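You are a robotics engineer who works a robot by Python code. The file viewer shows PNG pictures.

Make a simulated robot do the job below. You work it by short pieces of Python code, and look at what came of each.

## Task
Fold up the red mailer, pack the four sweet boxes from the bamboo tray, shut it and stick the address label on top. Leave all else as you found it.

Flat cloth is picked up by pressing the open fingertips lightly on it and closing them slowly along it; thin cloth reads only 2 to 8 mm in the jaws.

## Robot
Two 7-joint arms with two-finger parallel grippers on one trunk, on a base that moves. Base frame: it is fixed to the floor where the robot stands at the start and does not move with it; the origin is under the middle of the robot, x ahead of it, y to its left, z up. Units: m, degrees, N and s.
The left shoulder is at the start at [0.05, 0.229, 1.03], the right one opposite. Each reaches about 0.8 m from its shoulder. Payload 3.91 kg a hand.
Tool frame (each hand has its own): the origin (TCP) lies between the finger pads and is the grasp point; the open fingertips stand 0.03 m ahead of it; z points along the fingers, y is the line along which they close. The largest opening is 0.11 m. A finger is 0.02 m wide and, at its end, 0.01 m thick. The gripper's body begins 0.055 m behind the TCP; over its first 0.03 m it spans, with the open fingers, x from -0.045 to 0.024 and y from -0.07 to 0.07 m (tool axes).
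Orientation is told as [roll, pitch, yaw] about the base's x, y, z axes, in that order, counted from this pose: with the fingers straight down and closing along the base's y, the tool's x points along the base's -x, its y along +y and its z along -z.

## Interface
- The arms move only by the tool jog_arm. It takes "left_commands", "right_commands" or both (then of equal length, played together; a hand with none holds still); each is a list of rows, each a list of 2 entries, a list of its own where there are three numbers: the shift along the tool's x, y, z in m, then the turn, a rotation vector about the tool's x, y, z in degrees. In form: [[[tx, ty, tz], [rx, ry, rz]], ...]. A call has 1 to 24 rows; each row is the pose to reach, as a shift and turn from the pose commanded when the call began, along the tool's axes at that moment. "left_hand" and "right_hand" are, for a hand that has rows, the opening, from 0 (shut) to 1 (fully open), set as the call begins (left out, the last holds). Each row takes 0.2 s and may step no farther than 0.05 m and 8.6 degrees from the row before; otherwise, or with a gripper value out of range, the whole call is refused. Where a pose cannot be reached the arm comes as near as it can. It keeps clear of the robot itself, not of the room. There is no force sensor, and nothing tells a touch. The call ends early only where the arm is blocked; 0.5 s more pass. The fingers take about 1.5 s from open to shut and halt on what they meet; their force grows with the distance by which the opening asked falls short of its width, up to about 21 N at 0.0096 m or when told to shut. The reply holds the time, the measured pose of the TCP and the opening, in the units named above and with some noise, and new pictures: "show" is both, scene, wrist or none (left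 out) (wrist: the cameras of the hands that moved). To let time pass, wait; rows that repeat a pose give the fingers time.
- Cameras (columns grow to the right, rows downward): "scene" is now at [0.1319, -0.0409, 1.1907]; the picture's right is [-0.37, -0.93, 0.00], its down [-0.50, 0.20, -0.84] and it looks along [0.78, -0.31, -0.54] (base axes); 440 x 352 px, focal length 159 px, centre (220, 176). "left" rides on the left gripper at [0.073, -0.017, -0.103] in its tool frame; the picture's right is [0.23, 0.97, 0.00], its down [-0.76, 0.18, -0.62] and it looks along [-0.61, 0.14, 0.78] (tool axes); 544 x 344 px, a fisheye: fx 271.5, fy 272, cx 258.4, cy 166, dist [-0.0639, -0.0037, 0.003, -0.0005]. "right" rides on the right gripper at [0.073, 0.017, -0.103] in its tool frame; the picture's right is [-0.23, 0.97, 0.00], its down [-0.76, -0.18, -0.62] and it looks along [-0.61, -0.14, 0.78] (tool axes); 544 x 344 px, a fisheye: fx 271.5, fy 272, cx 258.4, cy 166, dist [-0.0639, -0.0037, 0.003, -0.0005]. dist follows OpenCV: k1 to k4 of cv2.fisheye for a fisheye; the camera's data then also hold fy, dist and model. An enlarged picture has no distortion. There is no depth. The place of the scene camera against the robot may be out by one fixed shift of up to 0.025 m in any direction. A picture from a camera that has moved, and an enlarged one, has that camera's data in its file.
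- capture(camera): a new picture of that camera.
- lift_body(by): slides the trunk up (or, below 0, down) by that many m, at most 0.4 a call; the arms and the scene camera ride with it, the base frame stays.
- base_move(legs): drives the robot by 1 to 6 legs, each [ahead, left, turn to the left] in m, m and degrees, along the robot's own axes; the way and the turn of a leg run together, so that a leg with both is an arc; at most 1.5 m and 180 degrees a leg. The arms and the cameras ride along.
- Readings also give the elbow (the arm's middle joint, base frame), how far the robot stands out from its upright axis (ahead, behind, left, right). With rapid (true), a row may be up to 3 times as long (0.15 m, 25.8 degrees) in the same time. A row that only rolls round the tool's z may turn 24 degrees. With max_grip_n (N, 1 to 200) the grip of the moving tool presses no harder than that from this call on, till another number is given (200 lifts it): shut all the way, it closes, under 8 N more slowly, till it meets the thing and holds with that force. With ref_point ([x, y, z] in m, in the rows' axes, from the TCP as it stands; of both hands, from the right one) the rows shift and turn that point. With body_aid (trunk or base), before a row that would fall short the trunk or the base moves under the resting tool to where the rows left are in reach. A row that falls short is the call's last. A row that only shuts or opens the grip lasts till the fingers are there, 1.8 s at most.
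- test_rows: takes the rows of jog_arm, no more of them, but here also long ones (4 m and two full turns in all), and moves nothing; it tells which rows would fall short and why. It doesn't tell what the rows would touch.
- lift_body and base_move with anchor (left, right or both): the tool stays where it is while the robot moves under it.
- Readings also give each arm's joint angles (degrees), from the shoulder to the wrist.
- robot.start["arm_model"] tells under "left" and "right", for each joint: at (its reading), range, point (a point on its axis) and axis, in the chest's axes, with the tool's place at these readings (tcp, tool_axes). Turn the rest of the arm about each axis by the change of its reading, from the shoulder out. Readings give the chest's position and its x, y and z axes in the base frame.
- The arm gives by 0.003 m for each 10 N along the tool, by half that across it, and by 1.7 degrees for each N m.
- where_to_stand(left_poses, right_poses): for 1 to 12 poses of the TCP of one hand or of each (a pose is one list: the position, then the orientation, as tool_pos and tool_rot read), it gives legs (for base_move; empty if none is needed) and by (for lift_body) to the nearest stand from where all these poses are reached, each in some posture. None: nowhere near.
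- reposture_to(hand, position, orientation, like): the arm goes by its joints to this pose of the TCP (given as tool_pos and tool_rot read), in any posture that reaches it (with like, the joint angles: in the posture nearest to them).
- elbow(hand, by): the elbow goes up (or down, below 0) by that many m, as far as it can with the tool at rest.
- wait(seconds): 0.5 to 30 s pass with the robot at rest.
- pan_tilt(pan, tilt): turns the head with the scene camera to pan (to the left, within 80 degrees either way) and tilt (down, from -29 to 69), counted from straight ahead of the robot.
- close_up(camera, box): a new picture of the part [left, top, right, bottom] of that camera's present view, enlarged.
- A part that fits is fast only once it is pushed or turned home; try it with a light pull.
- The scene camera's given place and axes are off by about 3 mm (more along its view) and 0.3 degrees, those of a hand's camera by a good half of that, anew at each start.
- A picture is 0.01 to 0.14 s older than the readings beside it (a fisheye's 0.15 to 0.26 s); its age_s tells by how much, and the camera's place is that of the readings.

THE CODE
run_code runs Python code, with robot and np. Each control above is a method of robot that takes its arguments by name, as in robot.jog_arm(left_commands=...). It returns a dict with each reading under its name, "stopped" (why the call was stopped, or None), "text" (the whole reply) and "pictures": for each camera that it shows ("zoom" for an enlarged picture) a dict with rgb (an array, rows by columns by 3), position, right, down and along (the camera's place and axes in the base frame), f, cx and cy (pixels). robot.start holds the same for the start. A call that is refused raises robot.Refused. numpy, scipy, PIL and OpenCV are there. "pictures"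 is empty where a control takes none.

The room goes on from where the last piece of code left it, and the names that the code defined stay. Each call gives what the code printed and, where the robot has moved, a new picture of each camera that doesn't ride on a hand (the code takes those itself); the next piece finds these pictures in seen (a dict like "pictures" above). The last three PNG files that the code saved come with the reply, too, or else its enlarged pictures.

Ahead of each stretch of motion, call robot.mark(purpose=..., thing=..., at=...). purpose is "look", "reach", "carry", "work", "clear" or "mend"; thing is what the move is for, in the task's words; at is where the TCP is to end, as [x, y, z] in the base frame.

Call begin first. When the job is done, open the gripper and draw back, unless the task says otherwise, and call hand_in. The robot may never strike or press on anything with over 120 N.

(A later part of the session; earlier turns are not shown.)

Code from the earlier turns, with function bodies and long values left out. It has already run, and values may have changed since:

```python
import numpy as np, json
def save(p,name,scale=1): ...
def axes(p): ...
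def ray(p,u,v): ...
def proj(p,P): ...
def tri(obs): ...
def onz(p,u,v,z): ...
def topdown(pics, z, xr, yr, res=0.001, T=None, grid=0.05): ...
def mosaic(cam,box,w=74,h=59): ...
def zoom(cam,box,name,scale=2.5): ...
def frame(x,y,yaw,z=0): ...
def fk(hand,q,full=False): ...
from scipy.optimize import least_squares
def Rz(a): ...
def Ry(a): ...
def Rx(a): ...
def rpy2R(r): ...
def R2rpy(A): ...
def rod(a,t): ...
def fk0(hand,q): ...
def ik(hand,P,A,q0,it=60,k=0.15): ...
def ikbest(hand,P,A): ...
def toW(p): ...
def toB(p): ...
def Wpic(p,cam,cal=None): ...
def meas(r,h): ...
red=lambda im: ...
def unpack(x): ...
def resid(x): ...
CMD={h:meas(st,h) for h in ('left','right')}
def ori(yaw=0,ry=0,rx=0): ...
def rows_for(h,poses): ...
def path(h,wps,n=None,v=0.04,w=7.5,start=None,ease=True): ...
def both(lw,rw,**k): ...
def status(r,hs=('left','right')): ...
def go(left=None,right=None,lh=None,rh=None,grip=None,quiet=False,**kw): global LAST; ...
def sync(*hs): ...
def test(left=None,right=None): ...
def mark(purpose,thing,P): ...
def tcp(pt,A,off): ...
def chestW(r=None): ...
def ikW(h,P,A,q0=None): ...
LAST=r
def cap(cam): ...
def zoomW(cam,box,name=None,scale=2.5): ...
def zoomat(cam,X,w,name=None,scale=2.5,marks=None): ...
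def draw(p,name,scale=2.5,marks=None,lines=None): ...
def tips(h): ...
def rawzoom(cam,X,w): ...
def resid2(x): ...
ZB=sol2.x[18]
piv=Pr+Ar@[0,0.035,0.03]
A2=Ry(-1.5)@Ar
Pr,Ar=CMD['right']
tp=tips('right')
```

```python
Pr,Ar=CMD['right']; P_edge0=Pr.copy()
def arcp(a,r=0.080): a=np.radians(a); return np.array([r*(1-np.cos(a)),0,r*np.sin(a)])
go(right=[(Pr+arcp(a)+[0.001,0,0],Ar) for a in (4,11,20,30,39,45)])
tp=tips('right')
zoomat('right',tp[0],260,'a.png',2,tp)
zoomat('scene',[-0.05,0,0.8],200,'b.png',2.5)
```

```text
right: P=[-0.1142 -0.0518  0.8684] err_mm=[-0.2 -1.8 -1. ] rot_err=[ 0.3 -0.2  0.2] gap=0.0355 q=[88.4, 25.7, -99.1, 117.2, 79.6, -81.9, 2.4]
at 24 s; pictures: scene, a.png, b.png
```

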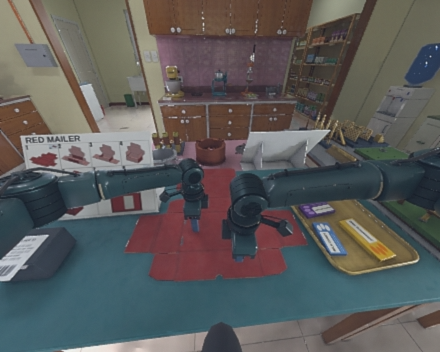

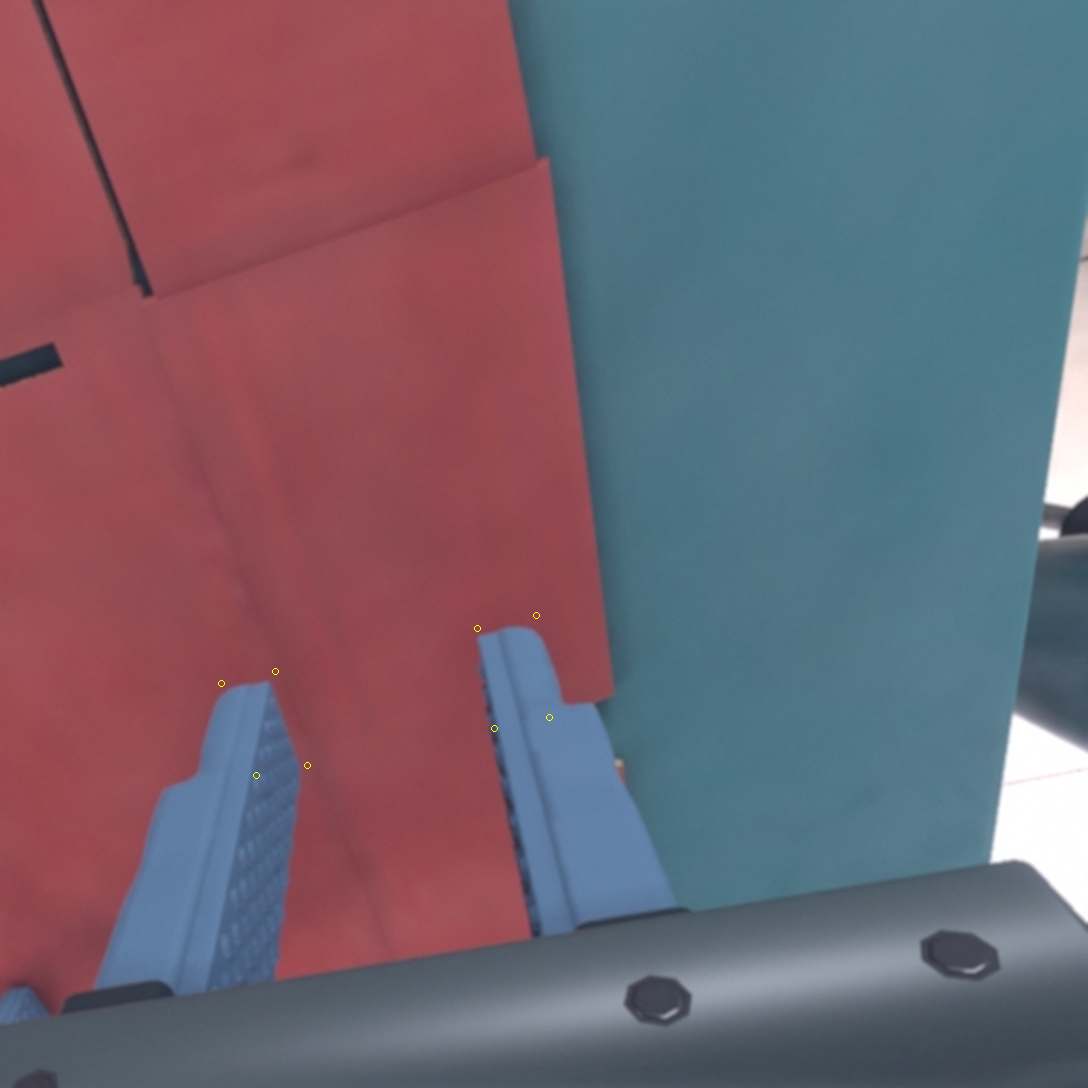

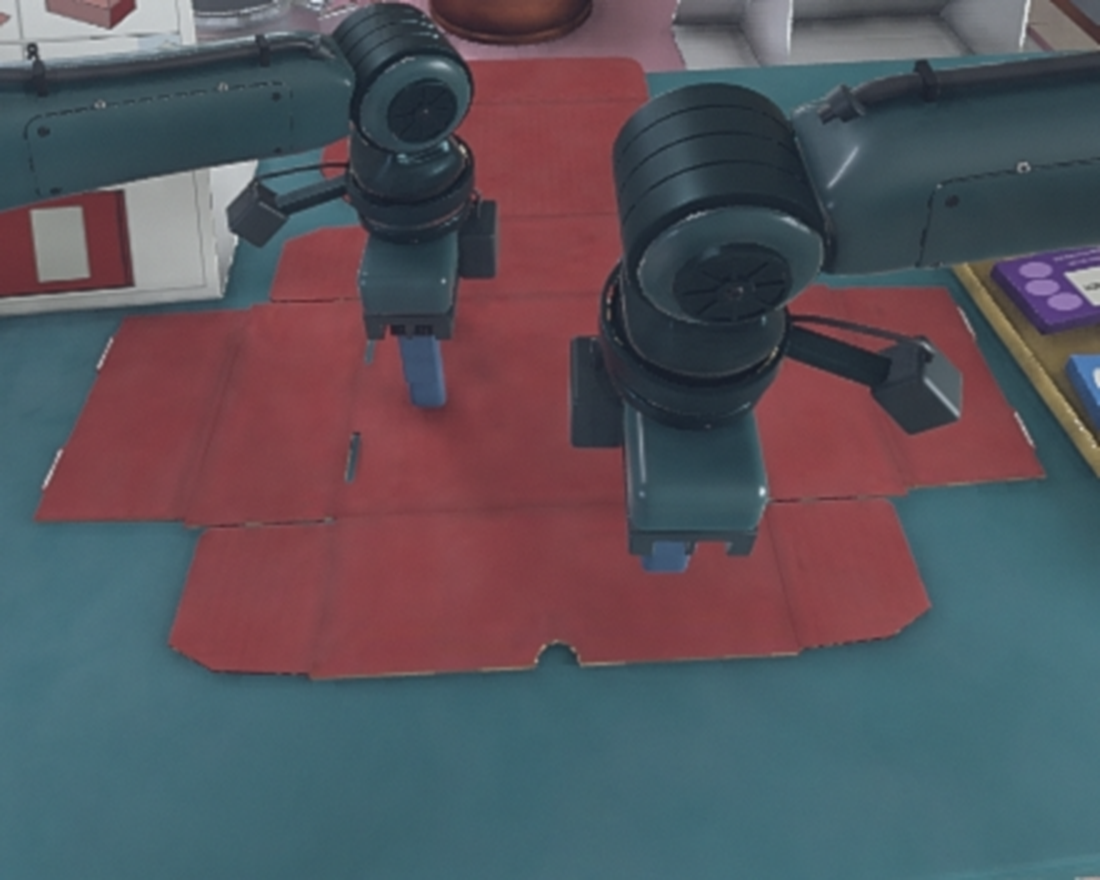

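```python
def scene_td(z,xr,yr,res=0.0006,grid=0.02,T=None):
    f=cap('scene'); cs=np.array([[x,y,z] for x in xr for y in yr])
    if T is not None: cs=cs@T[:3,:3].T+T[:3,3]
    uv=proj(f,cs); b=np.r_[np.clip(uv.min(0),0,[366,293]),np.clip(uv.max(0),[74,59],[440,352])]
    b[2]=max(b[2],b[0]+74); b[3]=max(b[3],b[1]+59)
    ps=[f]+[Wpic(p,'scene') for p in mosaic('scene',b.astype(int))]
    return topdown(ps,z,xr,yr,res=res,grid=grid,T=T)
scene_td(ZB,(-0.22,0.2),(-0.34,0.34)).save('a.png')
zoomat('left',[-0.15,0.1,ZB],140,'b.png',2)
zoomat('scene',[-0.165,0.08,ZB],74,'c.png',2.5)
```

```text
at 24 s; pictures: a.png, b.png, c.png
```

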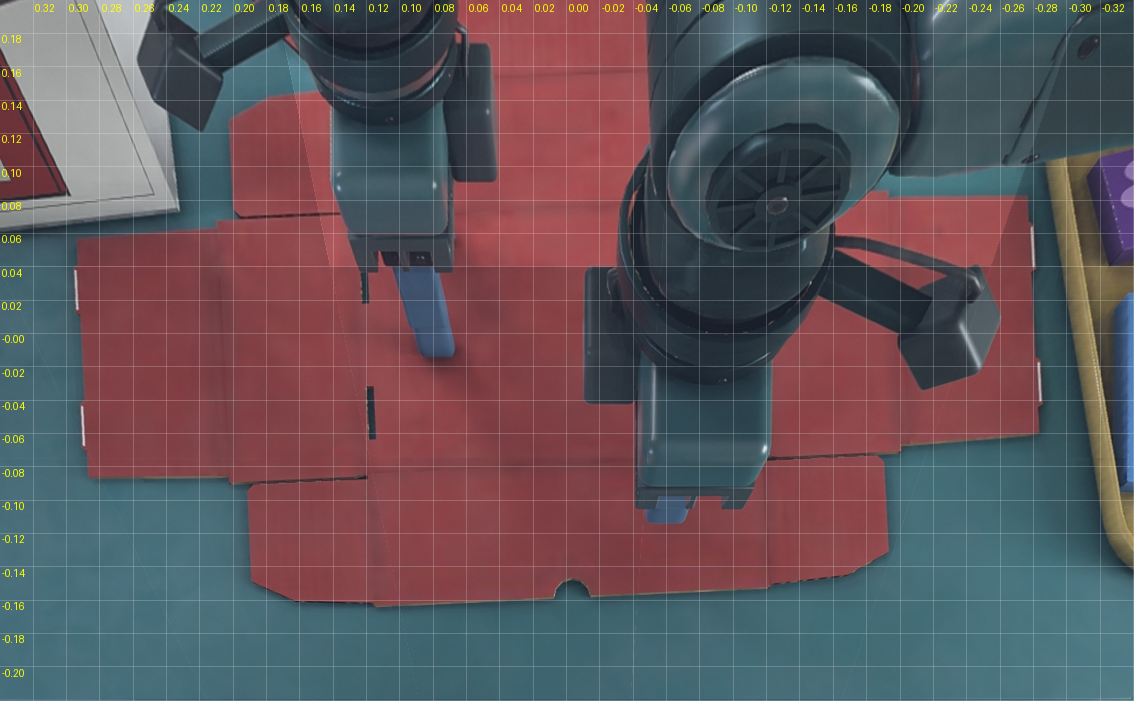

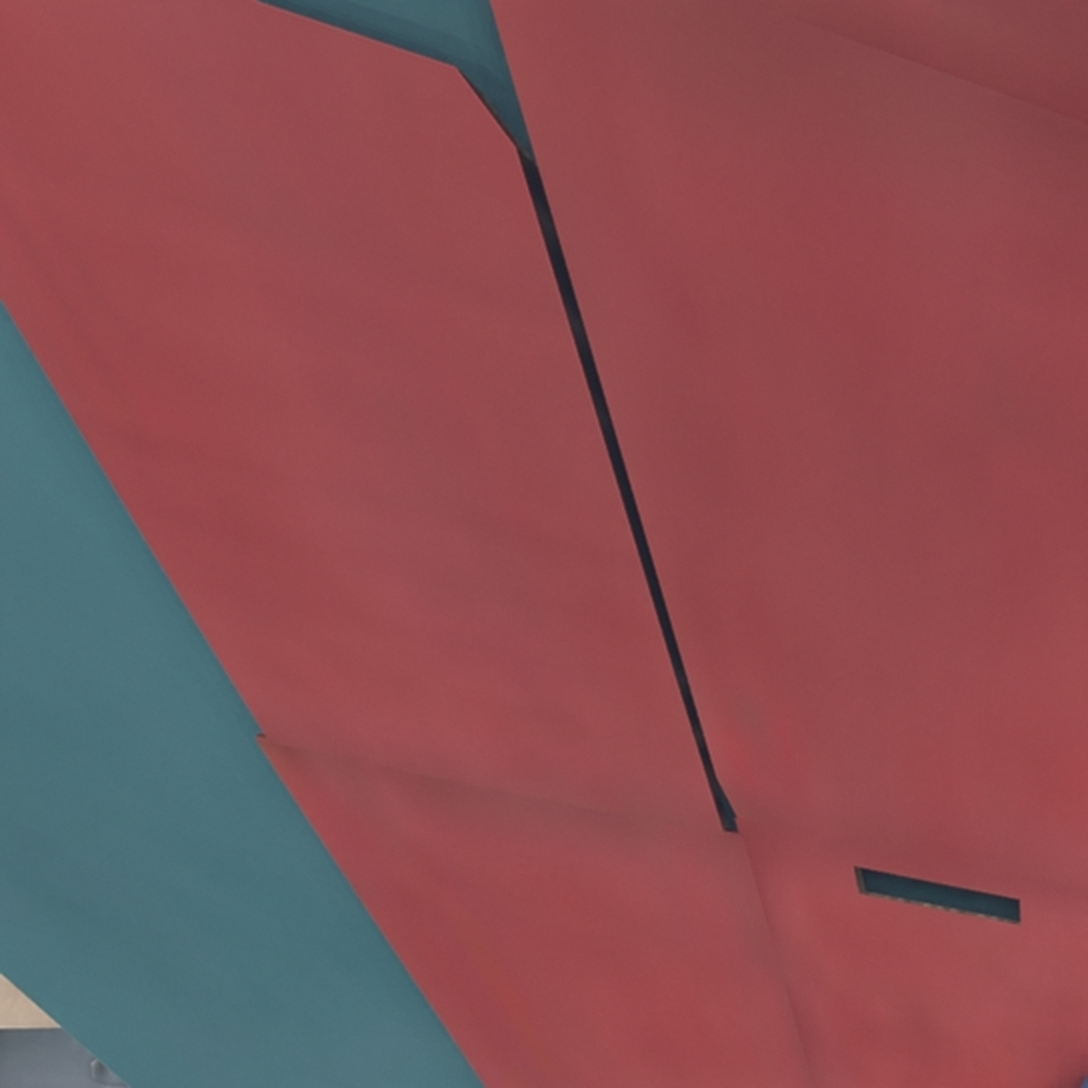

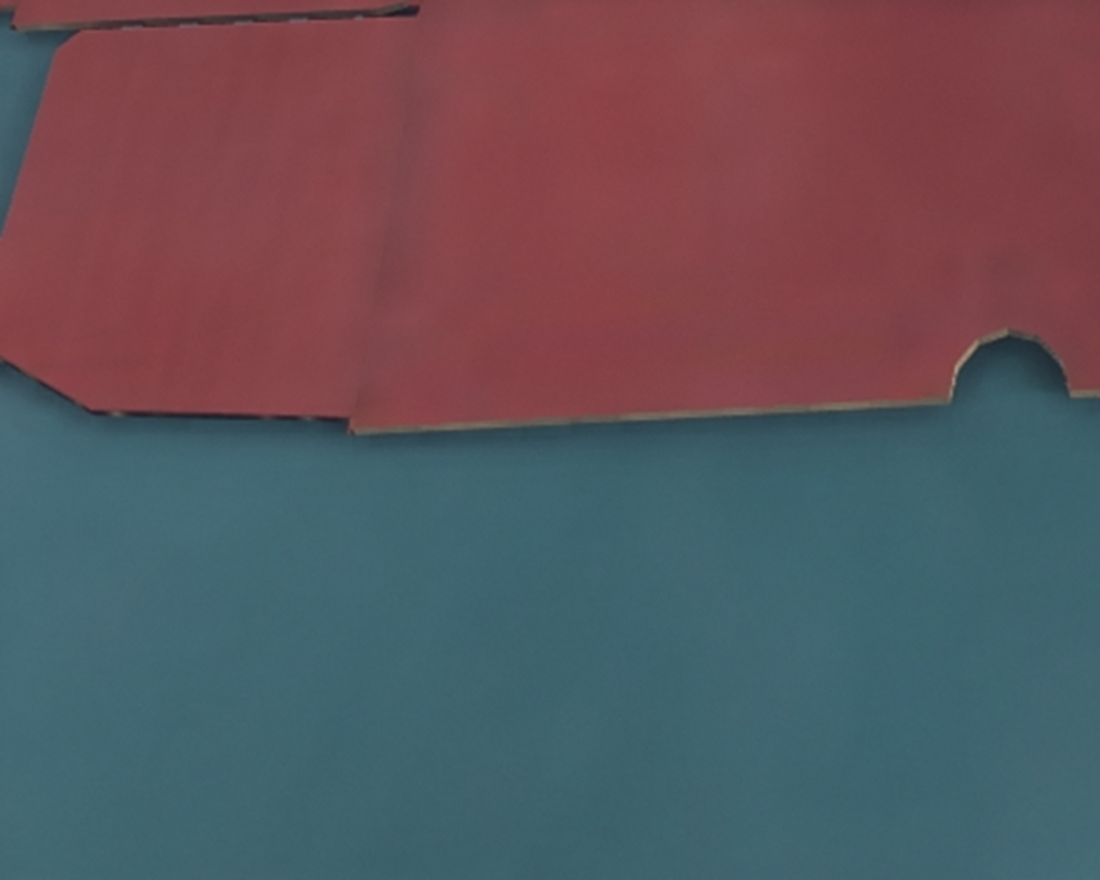

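```python
mark('mend','red mailer front wall',[-0.11,-0.027,0.812])
AR=Rz(2.6)@ori(90,ry=-2.2)
g=0.10
padpt=np.array([-0.1605,-0.028,0.7803])   # in commanded coordinates, about 0.7 mm into the table
PR=tcp(padpt-np.array([0.001,-0.001,0]),AR,[0,g/2,0.03])
rr=path('right',[(PR+[-0.003,0,0.02],AR),(PR,AR)],n=6)
Pl,Al=CMD['left']; ll=path('left',[(Pl+[0,0,-0.005],Al)],n=6)
test(ll,rr)
go(ll,rr,rh=g/0.11,grip=200)
tp=tips('right'); print(np.array(tp)[[0,1,4]])
zoomat('right',tp[0],100,'a.png',2,tp)
```

```text
TEST 6 every row is in reach
left: P=[0.0226 0.079  0.8131] err_mm=[ 2.6 -1.  11.3] rot_err=[-0.  -0.2 -0.1] gap=0.054 q=[77.9, 22.9, -93.2, 82.5, 79.8, -80.6, -29.2]
right: P=[-0.1115 -0.0254  0.812 ] err_mm=[ 1.3 -0.6 -0.2] rot_err=[ 0.1  0.1 -0. ] gap=0.1006 q=[82.1, 19.6, -103.3, 108.8, 75.5, -77.3, -0.7]
[[-0.1602 -0.0375  0.7802]
 [-0.1701 -0.0379  0.7798]
 [-0.0597 -0.033   0.7838]]
at 26 s; pictures: scene, a.png
```

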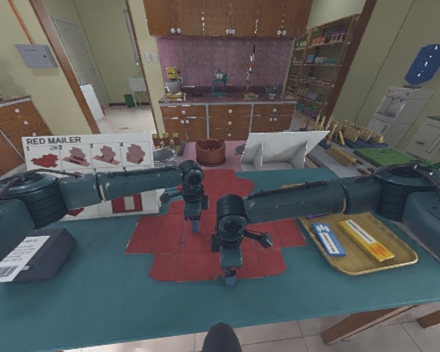

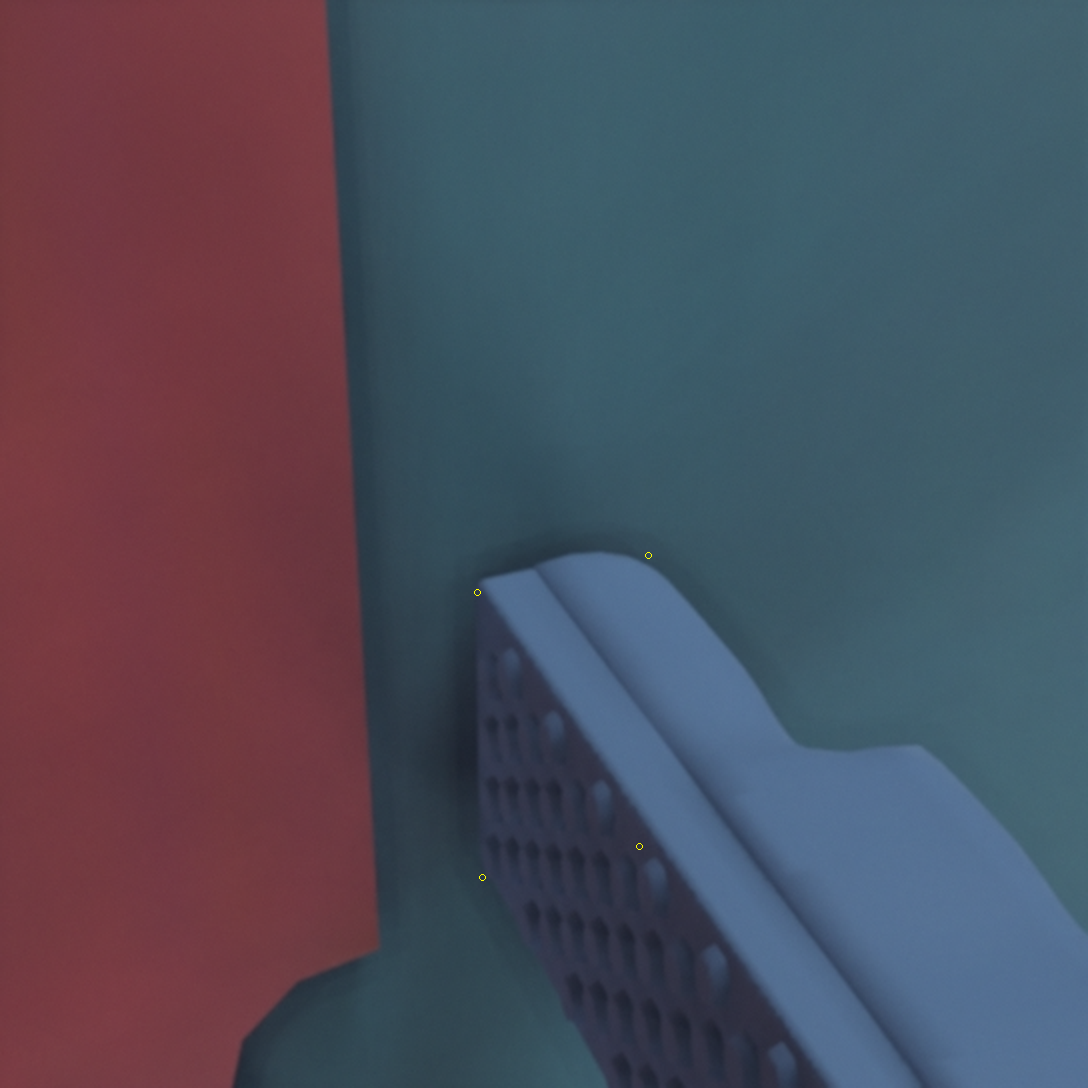

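```python
Pr,Ar=CMD['right']
go(right=[(Pr+[0.003,0,-0.0005],Ar),(Pr+[0.004,0,-0.002],Ar)])
tp=tips('right'); print(np.array(tp)[[0,1,4]]); print(LAST['chest position'])
zoomat('right',tp[0],100,'a.png',2,tp)
```

```text
right: P=[-0.1118 -0.0254  0.8116] err_mm=[-3.1 -0.6  1.4] rot_err=[ 0.3  0.7 -0.1] gap=0.1011 q=[81.9, 19.6, -103.2, 108.1, 76.1, -77.3, -1.4]
[[-0.1611 -0.0373  0.7802]
 [-0.1711 -0.0378  0.78  ]
 [-0.0601 -0.033   0.7829]]
[0.2396, -0.4121, 1.1173]
at 26 s; pictures: scene, a.png
```

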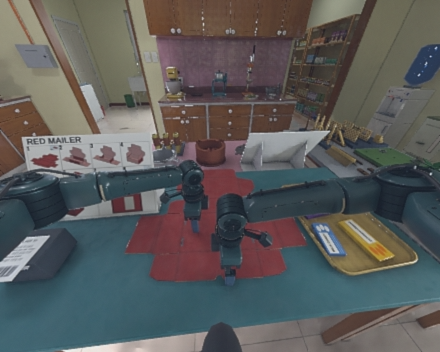

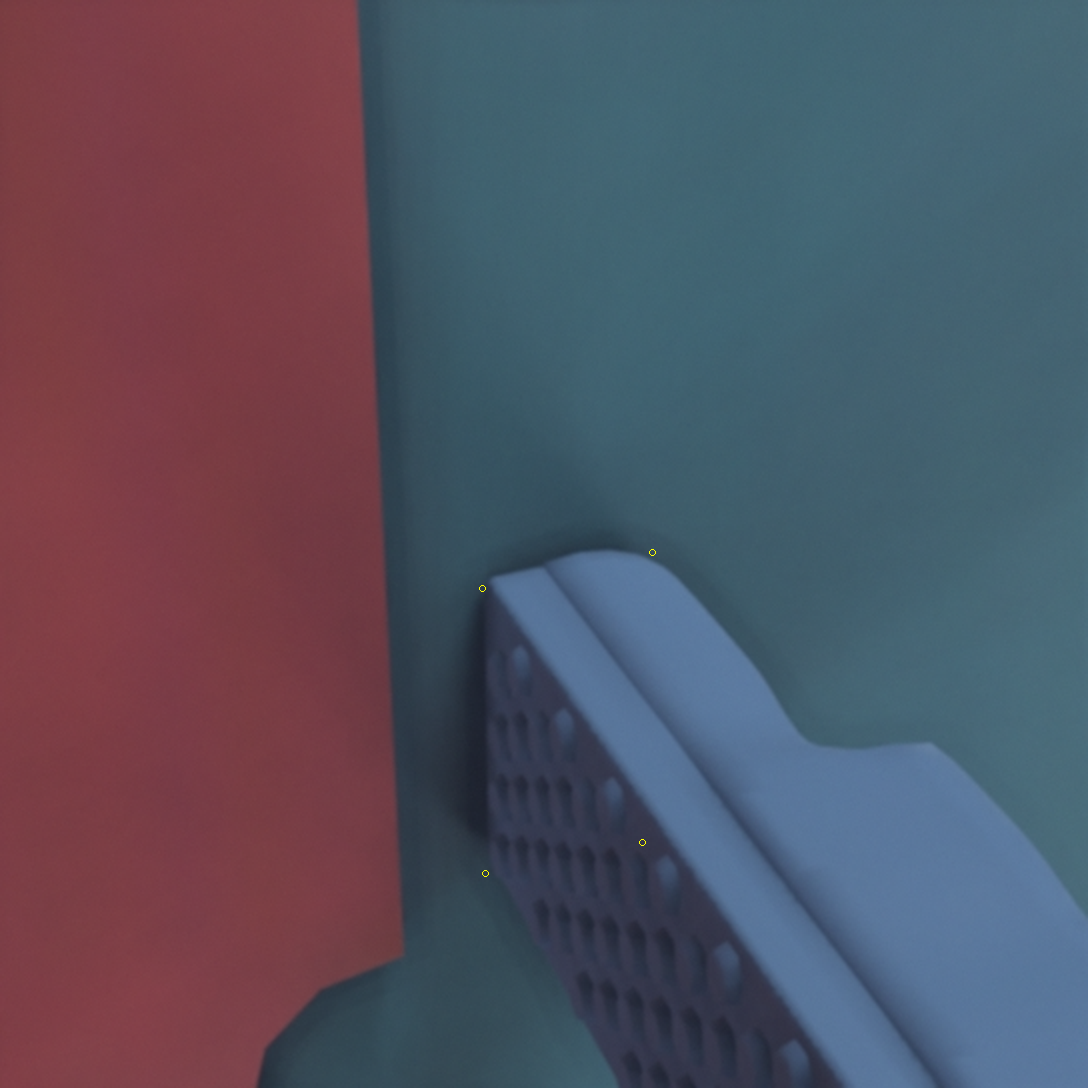

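```python
Pr,Ar=CMD['right']
mark('work','red mailer front wall',Pr+[0.06,0,0.08])
go(right=[(Pr+[0,0,0.0008],Ar)]*6,rh=0.07/0.11,grip=4)
tp=tips('right'); print(np.array(tp)[[0,1,4]]); print(LAST['time_s'])
za=zoomW('right',[290,60,390,160],'a.png',2)
```

```text
right: P=[-0.1102 -0.025   0.8117] err_mm=[-1.5 -0.2  0.7] rot_err=[-0.   0.6  0.1] gap=0.092 q=[82.0, 19.4, -103.2, 108.0, 76.1, -77.4, -1.6]
[[-0.1549 -0.0371  0.7804]
 [-0.1649 -0.0375  0.7801]
 [-0.063  -0.0328  0.783 ]]
32.6
at 33 s; pictures: scene, a.png
```

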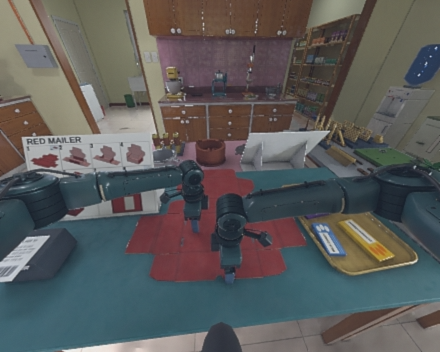

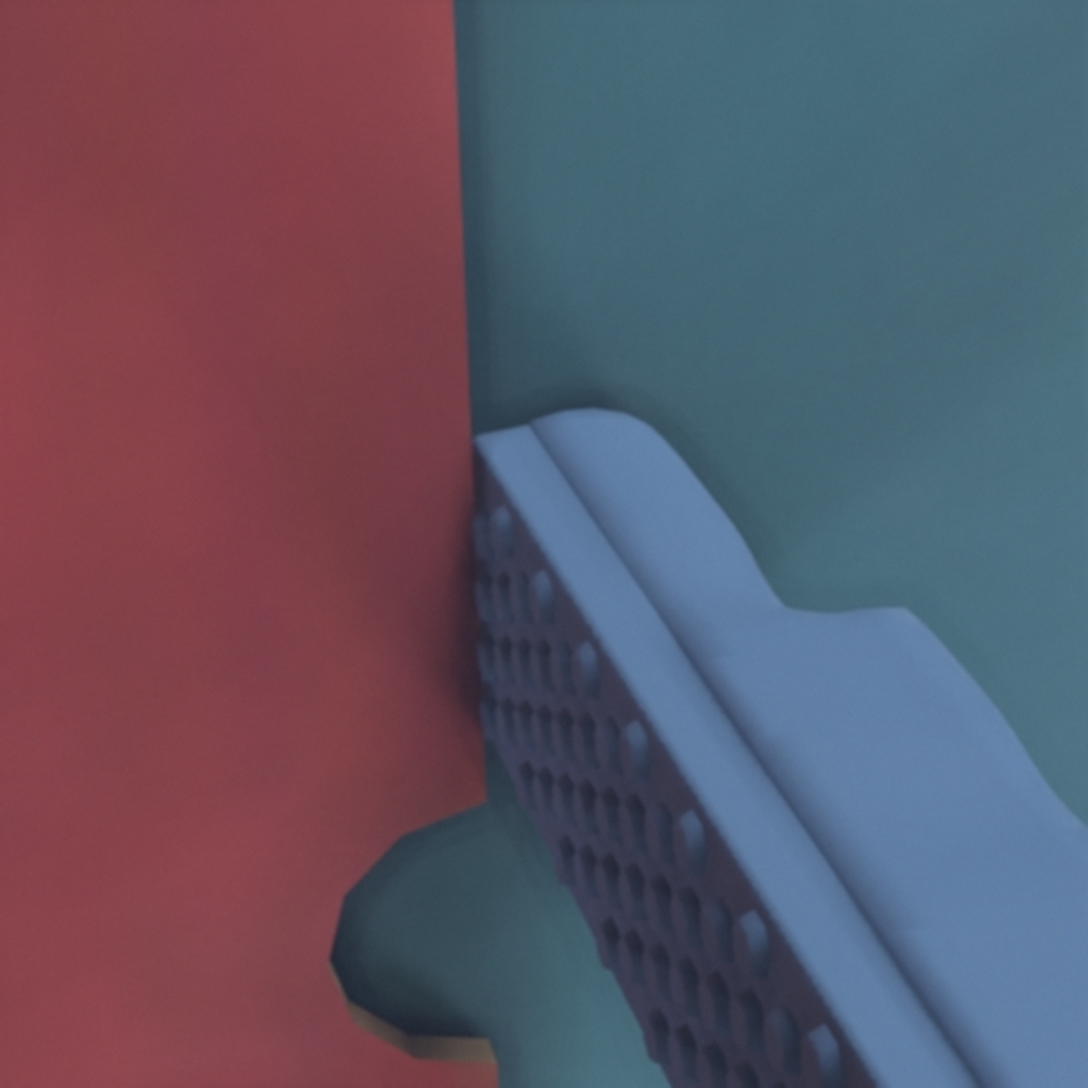

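```python
Pr,Ar=CMD['right']; P_edge0=Pr+[0,0,0.001]
Rb=Rz(2.6)
go(right=[(P_edge0+Rb@(arcp(a)+[0.0005,0,0]),Ar) for a in (2,7,12)])
print(LAST['time_s'])
za=zoomW('right',[290,60,390,160],'a.png',2)
zoomat('scene',[-0.12,0,0.8],150,'b.png',2.5)
```

```text
right: P=[-0.1078 -0.0258  0.8265] err_mm=[-1.3 -1.1 -2.1] rot_err=[-0.   0.4  0.1] gap=0.0916 q=[83.3, 19.8, -102.0, 108.9, 77.5, -78.7, -1.6]
35.6
at 36 s; pictures: scene, a.png, b.png
```

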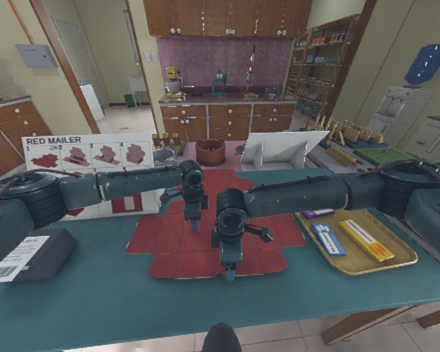

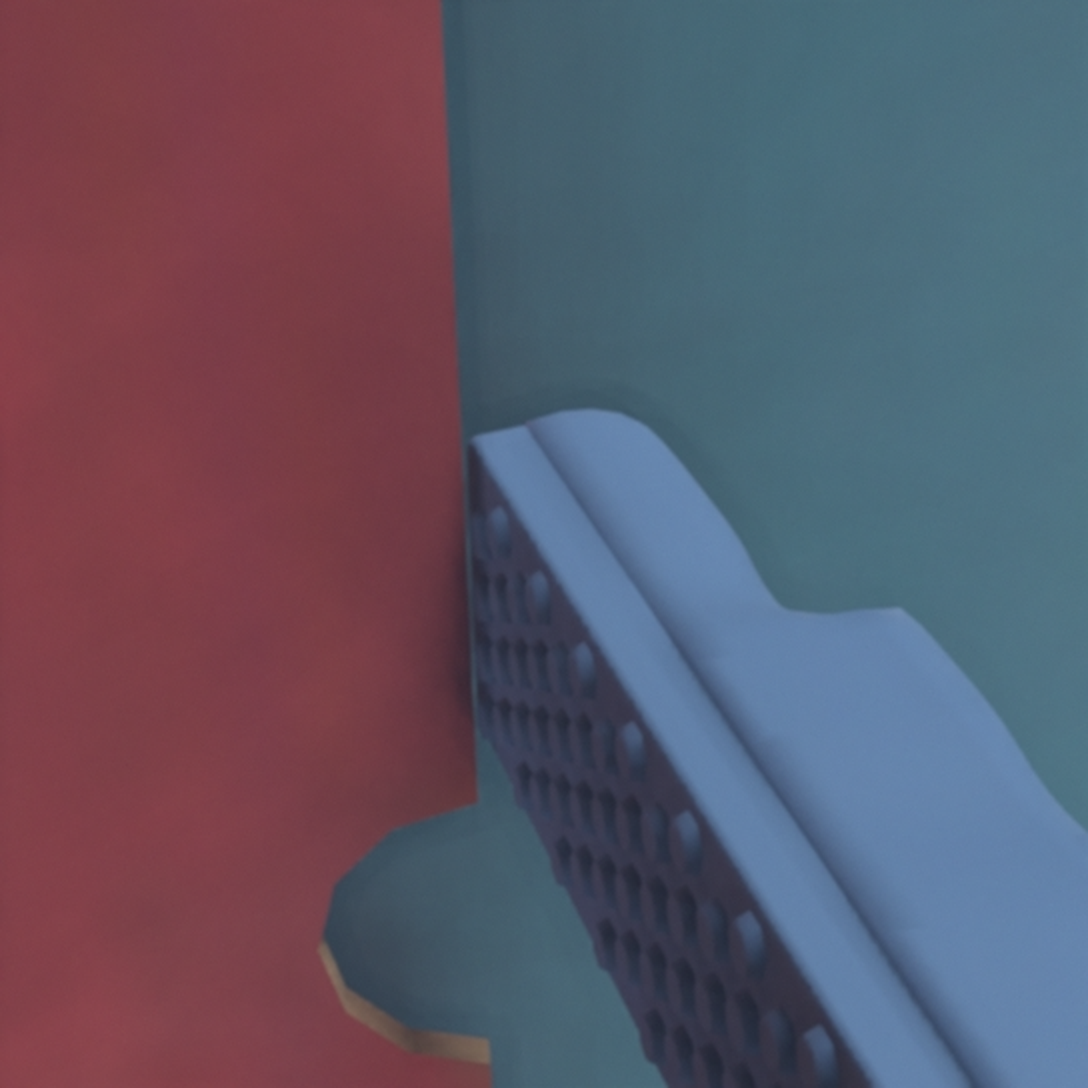

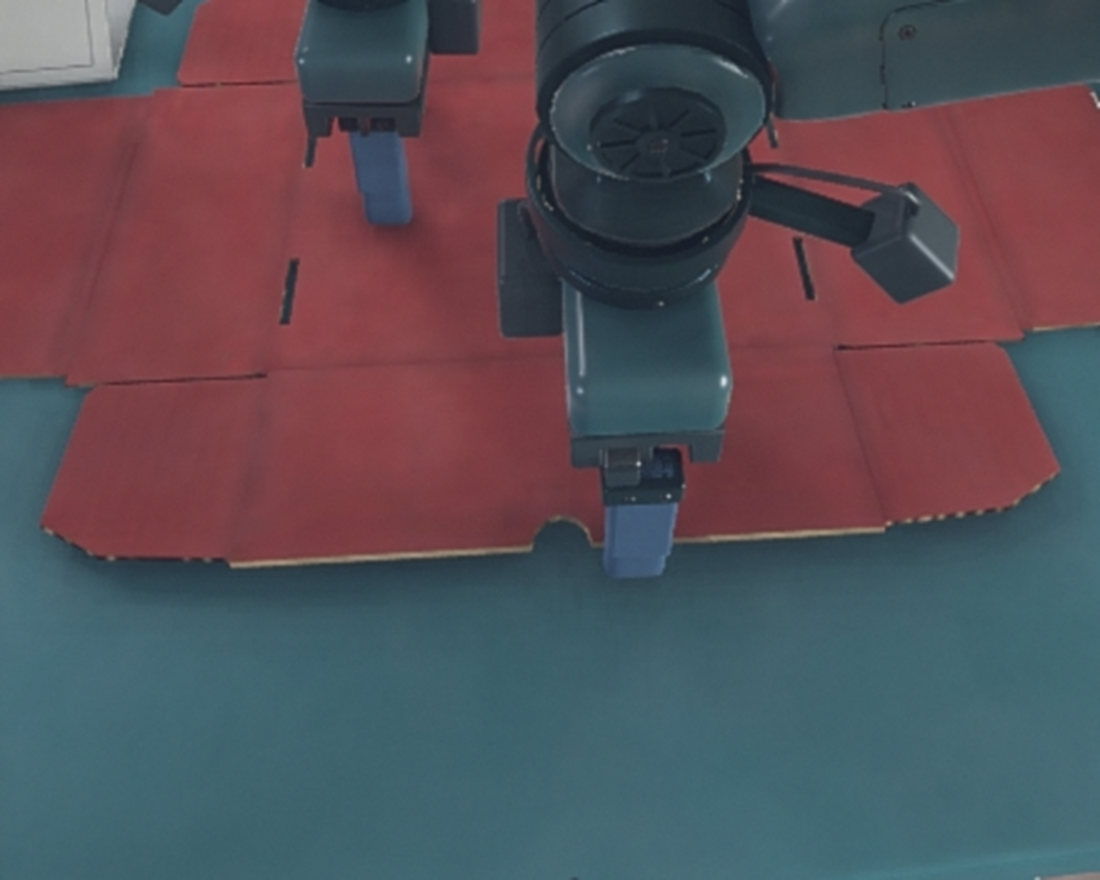

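```python
Pr,Ar=CMD['right']
go(right=[(P_edge0+Rb@(arcp(a)+[0.0005,0,0]),Ar) for a in (18,27,37,47,56,63,66)])
print(LAST['time_s'])
za=zoomW('right',[230,20,430,220],'a.png',2)
zoomat('scene',[-0.08,0,0.8],150,'b.png',2.5)
```

```text
right: P=[-0.0628 -0.0207  0.8848] err_mm=[-1.9  1.9 -0.3] rot_err=[0.2 0.2 0.2] gap=0.0777 q=[88.3, 19.4, -95.9, 101.6, 85.3, -83.5, -10.1]
40.9
at 41 s; pictures: scene, a.png, b.png
```

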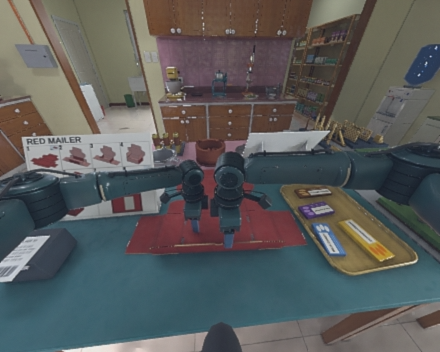

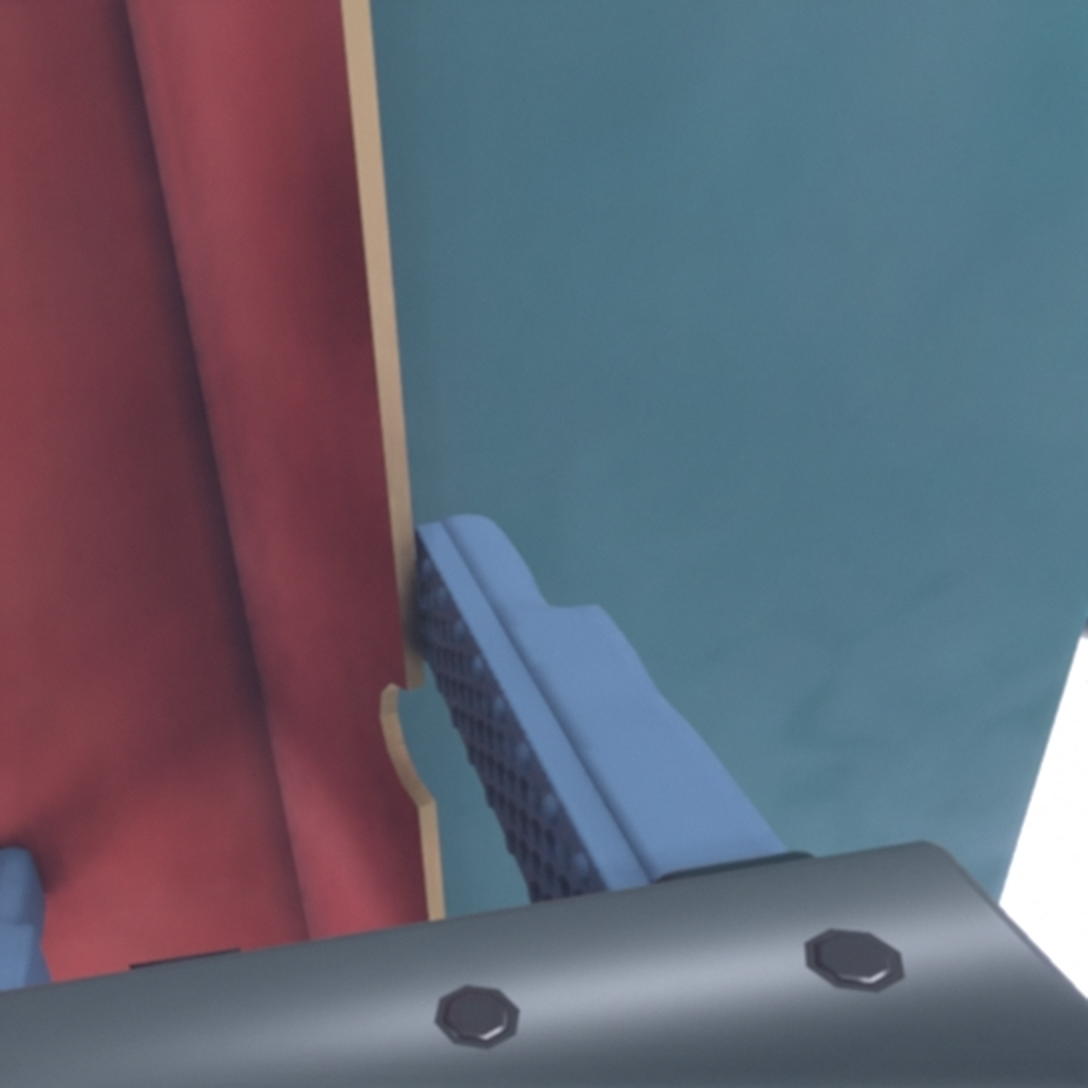

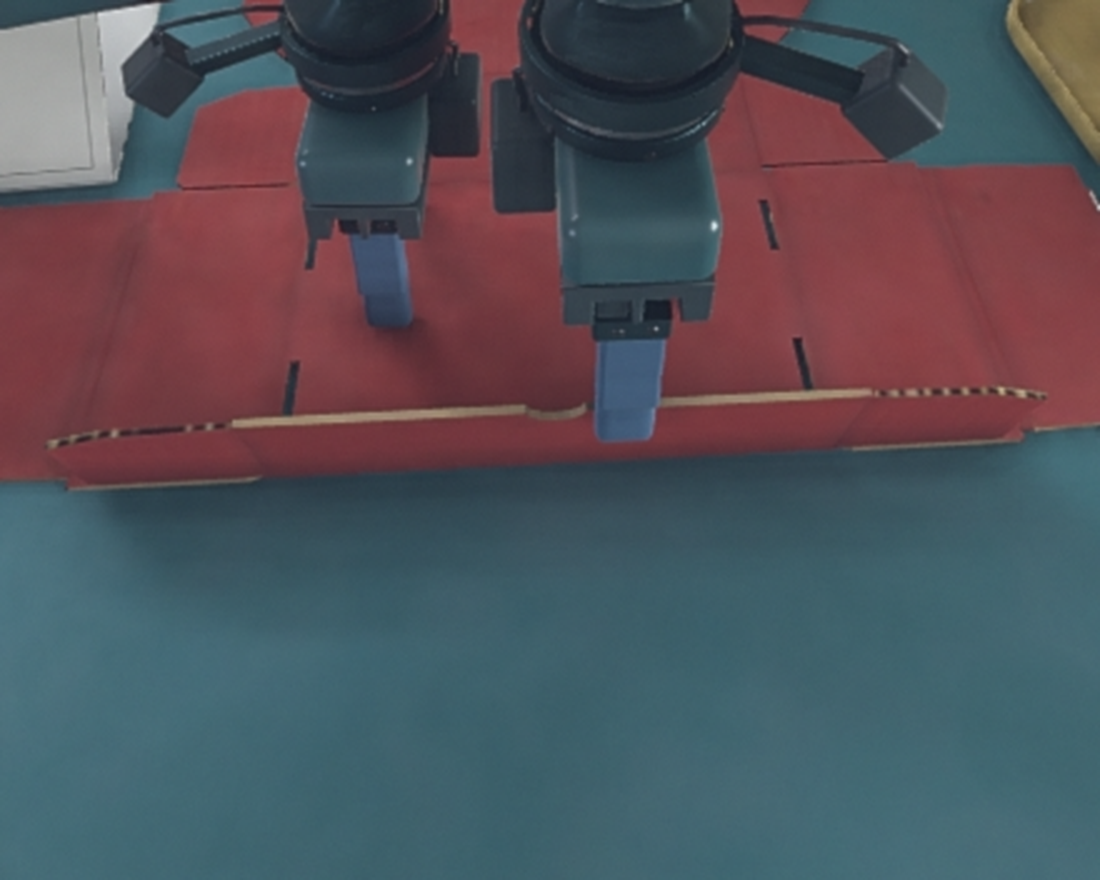

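```python
Pr,Ar=CMD['right']
def wallpt(a,r):
    a=np.radians(a); return np.array([0.080-r*np.cos(a)-0.003*np.sin(a)-0.011,0,r*np.sin(a)-0.003*np.cos(a)])
seq=[(P_edge0+Rb@(wallpt(a,r)+[0,dv,0]),Ar) for a,r,dv in ((78,0.074,-0.002),(90,0.071,-0.005),(102,0.069,-0.008),(112,0.068,-0.010),(118,0.068,-0.010))]
test(right=seq)
go(right=seq,grip=200)
zs1=zoomat('scene',[-0.06,0,0.8],150,'a.png',2.5); zl1=cap('left'); zr1=cap('right')
Pr,Ar=CMD['right']
mark('clear','red mailer front wall',Pr+[-0.065,-0.01,0.005])
go(right=path('right',[(Pr+[-0.065,-0.01,0.005],Ar)],n=4))
zs2=zoomat('scene',[-0.06,0,0.8],150,'b.png',2.5)
save(cap('left'),'c.png',2)
```

```text
TEST 5 every row is in reach
right: P=[-0.0112 -0.0294  0.8738] err_mm=[-1.1  0.9  0.4] rot_err=[0.3 0.5 0.1] gap=0.0698 q=[89.0, 17.9, -97.1, 90.2, 87.6, -81.7, -20.1]
right: P=[-0.0741 -0.042   0.8775] err_mm=[ 1.  -1.7 -0.9] rot_err=[ 0.  -0.1  0.1] gap=0.0693 q=[89.5, 23.1, -97.1, 106.8, 85.2, -82.8, -8.5]
at 44 s; pictures: scene, a.png, b.png, c.png
```

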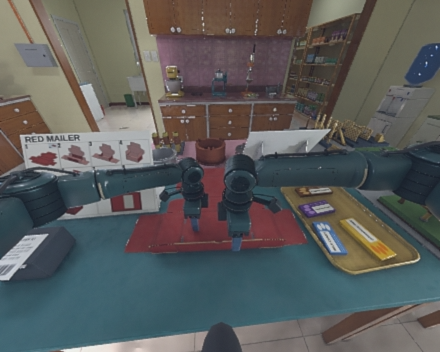

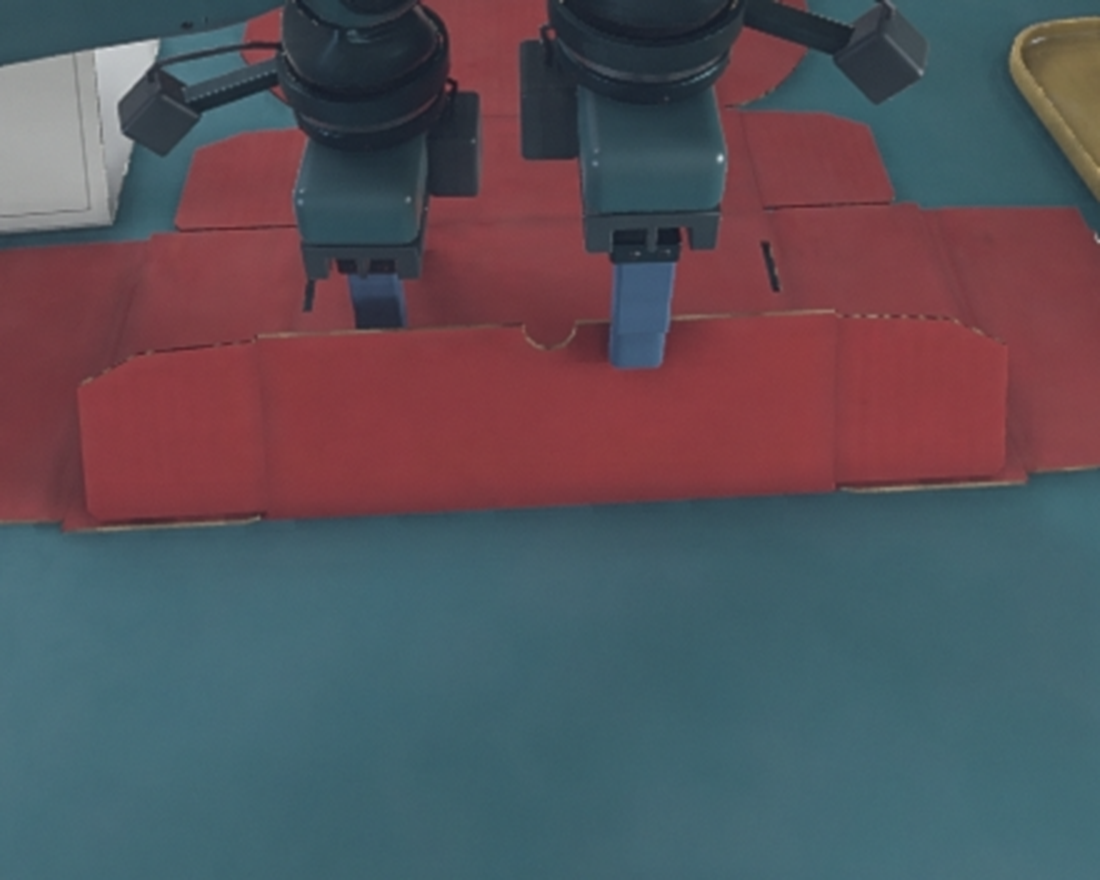

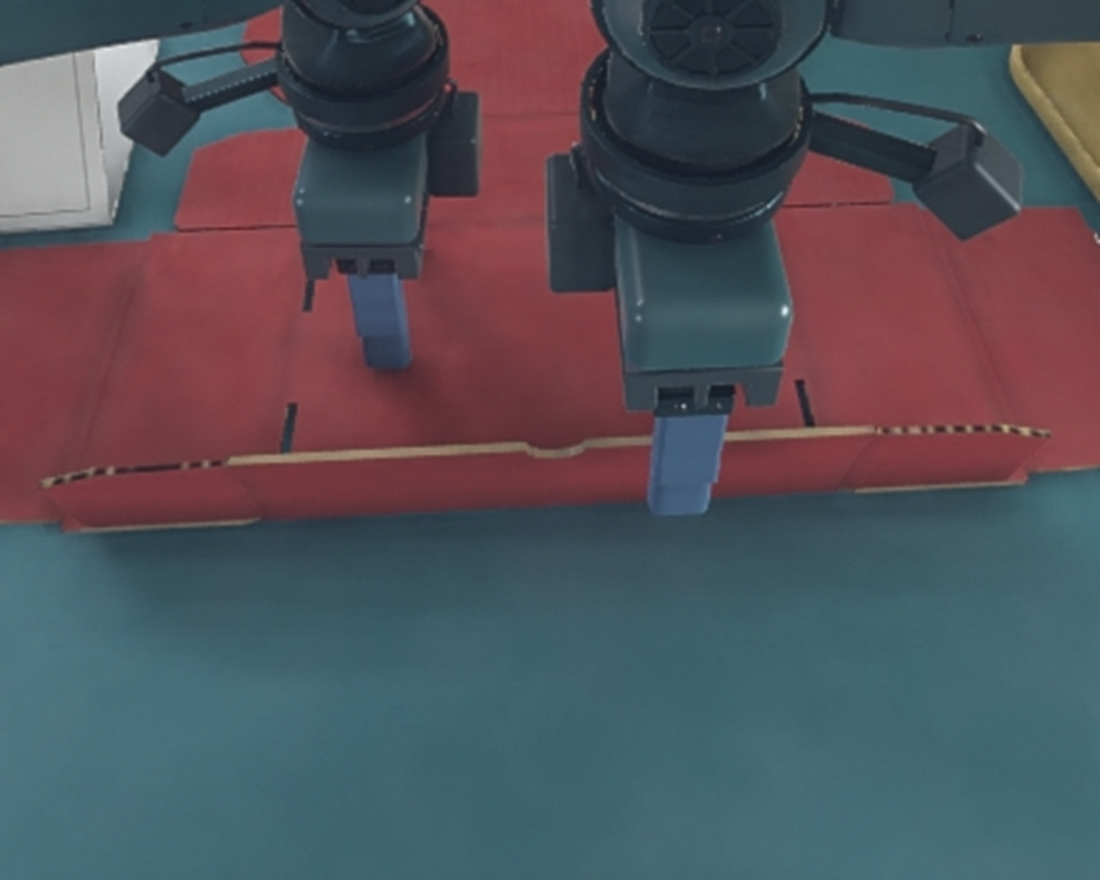

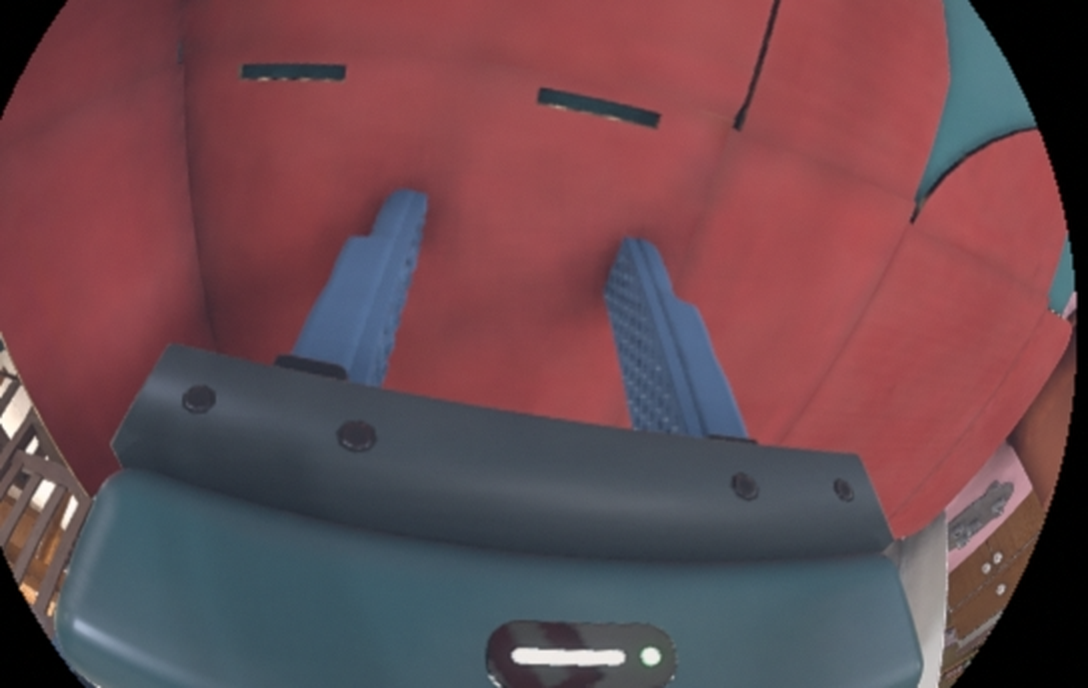

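```python
a_,b_,H_=0.0767,0.1215,0.0795
EC,EL,LD,TK,WC,WL,SO,SS,SI=0.1185,0.0725,0.150,0.072,0.1105,0.070,0.080,0.0065,0.0775
ZM=0.7815
def Tr(x,y,z=0): T=np.eye(4); T[:3,3]=[x,y,z]; return T
def Rh(M3): T=np.eye(4); T[:3,:3]=M3; return T
def app(T,pts): pts=np.atleast_2d(np.array(pts,float)); pts=np.c_[pts,np.zeros(len(pts))] if pts.shape[1]==2 else pts; return pts@T[:3,:3].T+T[:3,3]
ANG0=dict(F=0,B=0,lid=0,tuck=0,eFL=0,eFR=0,eBL=0,eBR=0,wL=0,wR=0,sL=0,sR=0,tL=0,tR=0,iL=0,iR=0)
def frames(pose,g):
    g={**ANG0,**g}; B=frame(pose[0],pose[1],pose[2],ZM); f={'base':B}
    f['F']=B@Tr(-a_,0)@Rh(Ry(g['F'])); f['B']=B@Tr(a_,0)@Rh(Ry(-g['B']))
    f['lid']=f['B']@Tr(H_,0)@Rh(Ry(-g['lid'])); f['tuck']=f['lid']@Tr(LD,0)@Rh(Ry(-g['tuck']))
    for n,s in (('L',1),('R',-1)):
        f['eF'+n]=f['F']@Tr(0,s*EC)@Rh(Rx(s*g['eF'+n])); f['eB'+n]=f['B']@Tr(0,s*EC)@Rh(Rx(s*g['eB'+n]))
        f['w'+n]=f['lid']@Tr(0,s*WC)@Rh(Rx(s*g['w'+n]))
        f['s'+n]=B@Tr(0,s*b_)@Rh(Rx(s*g['s'+n])); f['t'+n]=f['s'+n]@Tr(0,s*SO)@Rh(Rx(s*g['t'+n])); f['i'+n]=f['t'+n]@Tr(0,s*SS)@Rh(Rx(s*g['i'+n]))
    return f
POLY={'base':[(-a_,-b_),(a_,-b_),(a_,b_),(-a_,b_)],'F':[(0,-EC),(-H_,-EC),(-H_,EC),(0,EC)],'B':[(0,-EC),(H_,-EC),(H_,EC),(0,EC)],
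 'lid':[(0,-WC),(LD,-WC),(LD,WC),(0,WC)],'tuck':[(0,-0.1055),(0.052,-0.1055),(0.066,-0.0995),(TK,-0.0855),(TK,0.0855),(0.066,0.0995),(0.052,0.1055),(0,0.1055)]}
for n,s in (('L',1),('R',-1)):
    ear=[(0.003,0),(0.003,0.069),(0.007,EL),(0.0615,EL),(0.0742,0.047),(0.0775,0)]
    POLY['eF'+n]=[(-x,s*y) for x,y in ear]; POLY['eB'+n]=[(x,s*y) for x,y in ear]
    POLY['w'+n]=[(x,s*y) for x,y in [(0.002,0),(0.004,0.012),(0.012,0.027),(0.025,0.041),(0.042,0.055),(0.065,WL),(0.118,WL),(0.142,0)]]
    POLY['s'+n]=[(-0.0785,0),(-0.0785,s*SO),(0.0785,s*SO),(0.0785,0)]
    POLY['t'+n]=[(-0.074,0),(-0.074,s*SS),(0.074,s*SS),(0.074,0)]
    POLY['i'+n]=[(-0.074,0),(-0.071,s*SI),(0.071,s*SI),(0.074,0)]
def wires(pose,g,only=None):
    f=frames(pose,g); o=[app(f[k],POLY[k]+POLY[k][:1]) for k in POLY if only is None or k in only]
    if only is None or 'base' in only:
        for s in (1,-1):
            for t in (1,-1): o.append(app(f['base'],[(t*0.025,s*0.1147,0.0013),(t*0.0565,s*0.1147,0.0013)]))
    return o
def fit(obs,pose,g,free,sc=2.5):
    # obs: (pic, panel, local point, (u,v) in the saved picture[, scale])
    def un(x):
        p=list(pose); gg=dict(g)
        for k,v in zip(free,x):
            if k in ('x','y','yaw'): p[('x','y','yaw').index(k)]=v
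            else: gg[k]=v
        return p,gg
    def rs(x):
        p,gg=un(x); f=frames(p,gg)
        return np.concatenate([proj(o[0],app(f[o[1]],[o[2]])[0])*(o[4] if len(o)>4 else sc)-np.array(o[3]) for o in obs])
    x0=[pose[('x','y','yaw').index(k)] if k in ('x','y','yaw') else g.get(k,0) for k in free]
    s=least_squares(rs,x0,x_scale=[0.001 if k in 'xy' else 1 for k in free]); p,gg=un(s.x)
    print('fit',np.round(p,4),{k:round(float(gg[k]),1) for k in free if k in gg},'res',np.round(s.fun,0)); return p,gg
ob=[(zs2,'base',(-0.025,0.1147,0.0013),(293,404)),(zs2,'base',(-0.025,-0.1147,0.0013),(799,380)),(zs2,'sL',(-0.0785,SO),(65,530)),(zs2,'sR',(-0.0785,-SO),(1026,483)),(zs2,'sL',(0.0785,SO),(152,236)),
    (zs2,'F',(-H_,EC),(228,461)),(zs2,'F',(-H_,-EC),(874,429))]
POSE,G=fit(ob,[0,0,2.6],{'F':75},['x','y','yaw','F'])
fit([(zs1,'F',(-H_,EC),(258,336)),(zs1,'F',(-H_,-EC),(834,311))],POSE,{'F':118},['F'])
draw(zs2,'a.png',2.5,lines=wires(POSE,G))
```

```text
fit [-0.0016  0.0038  3.0286] {'F': 74.5} res [-0. -1.  1. -1. -4.  1.  4. -1. -0. -2. -3. -1.  2. -0.]
fit [-0.0016  0.0038  3.0286] {'F': 117.5} res [-3. -1.  3. -2.]
at 44 s; pictures: a.png
```

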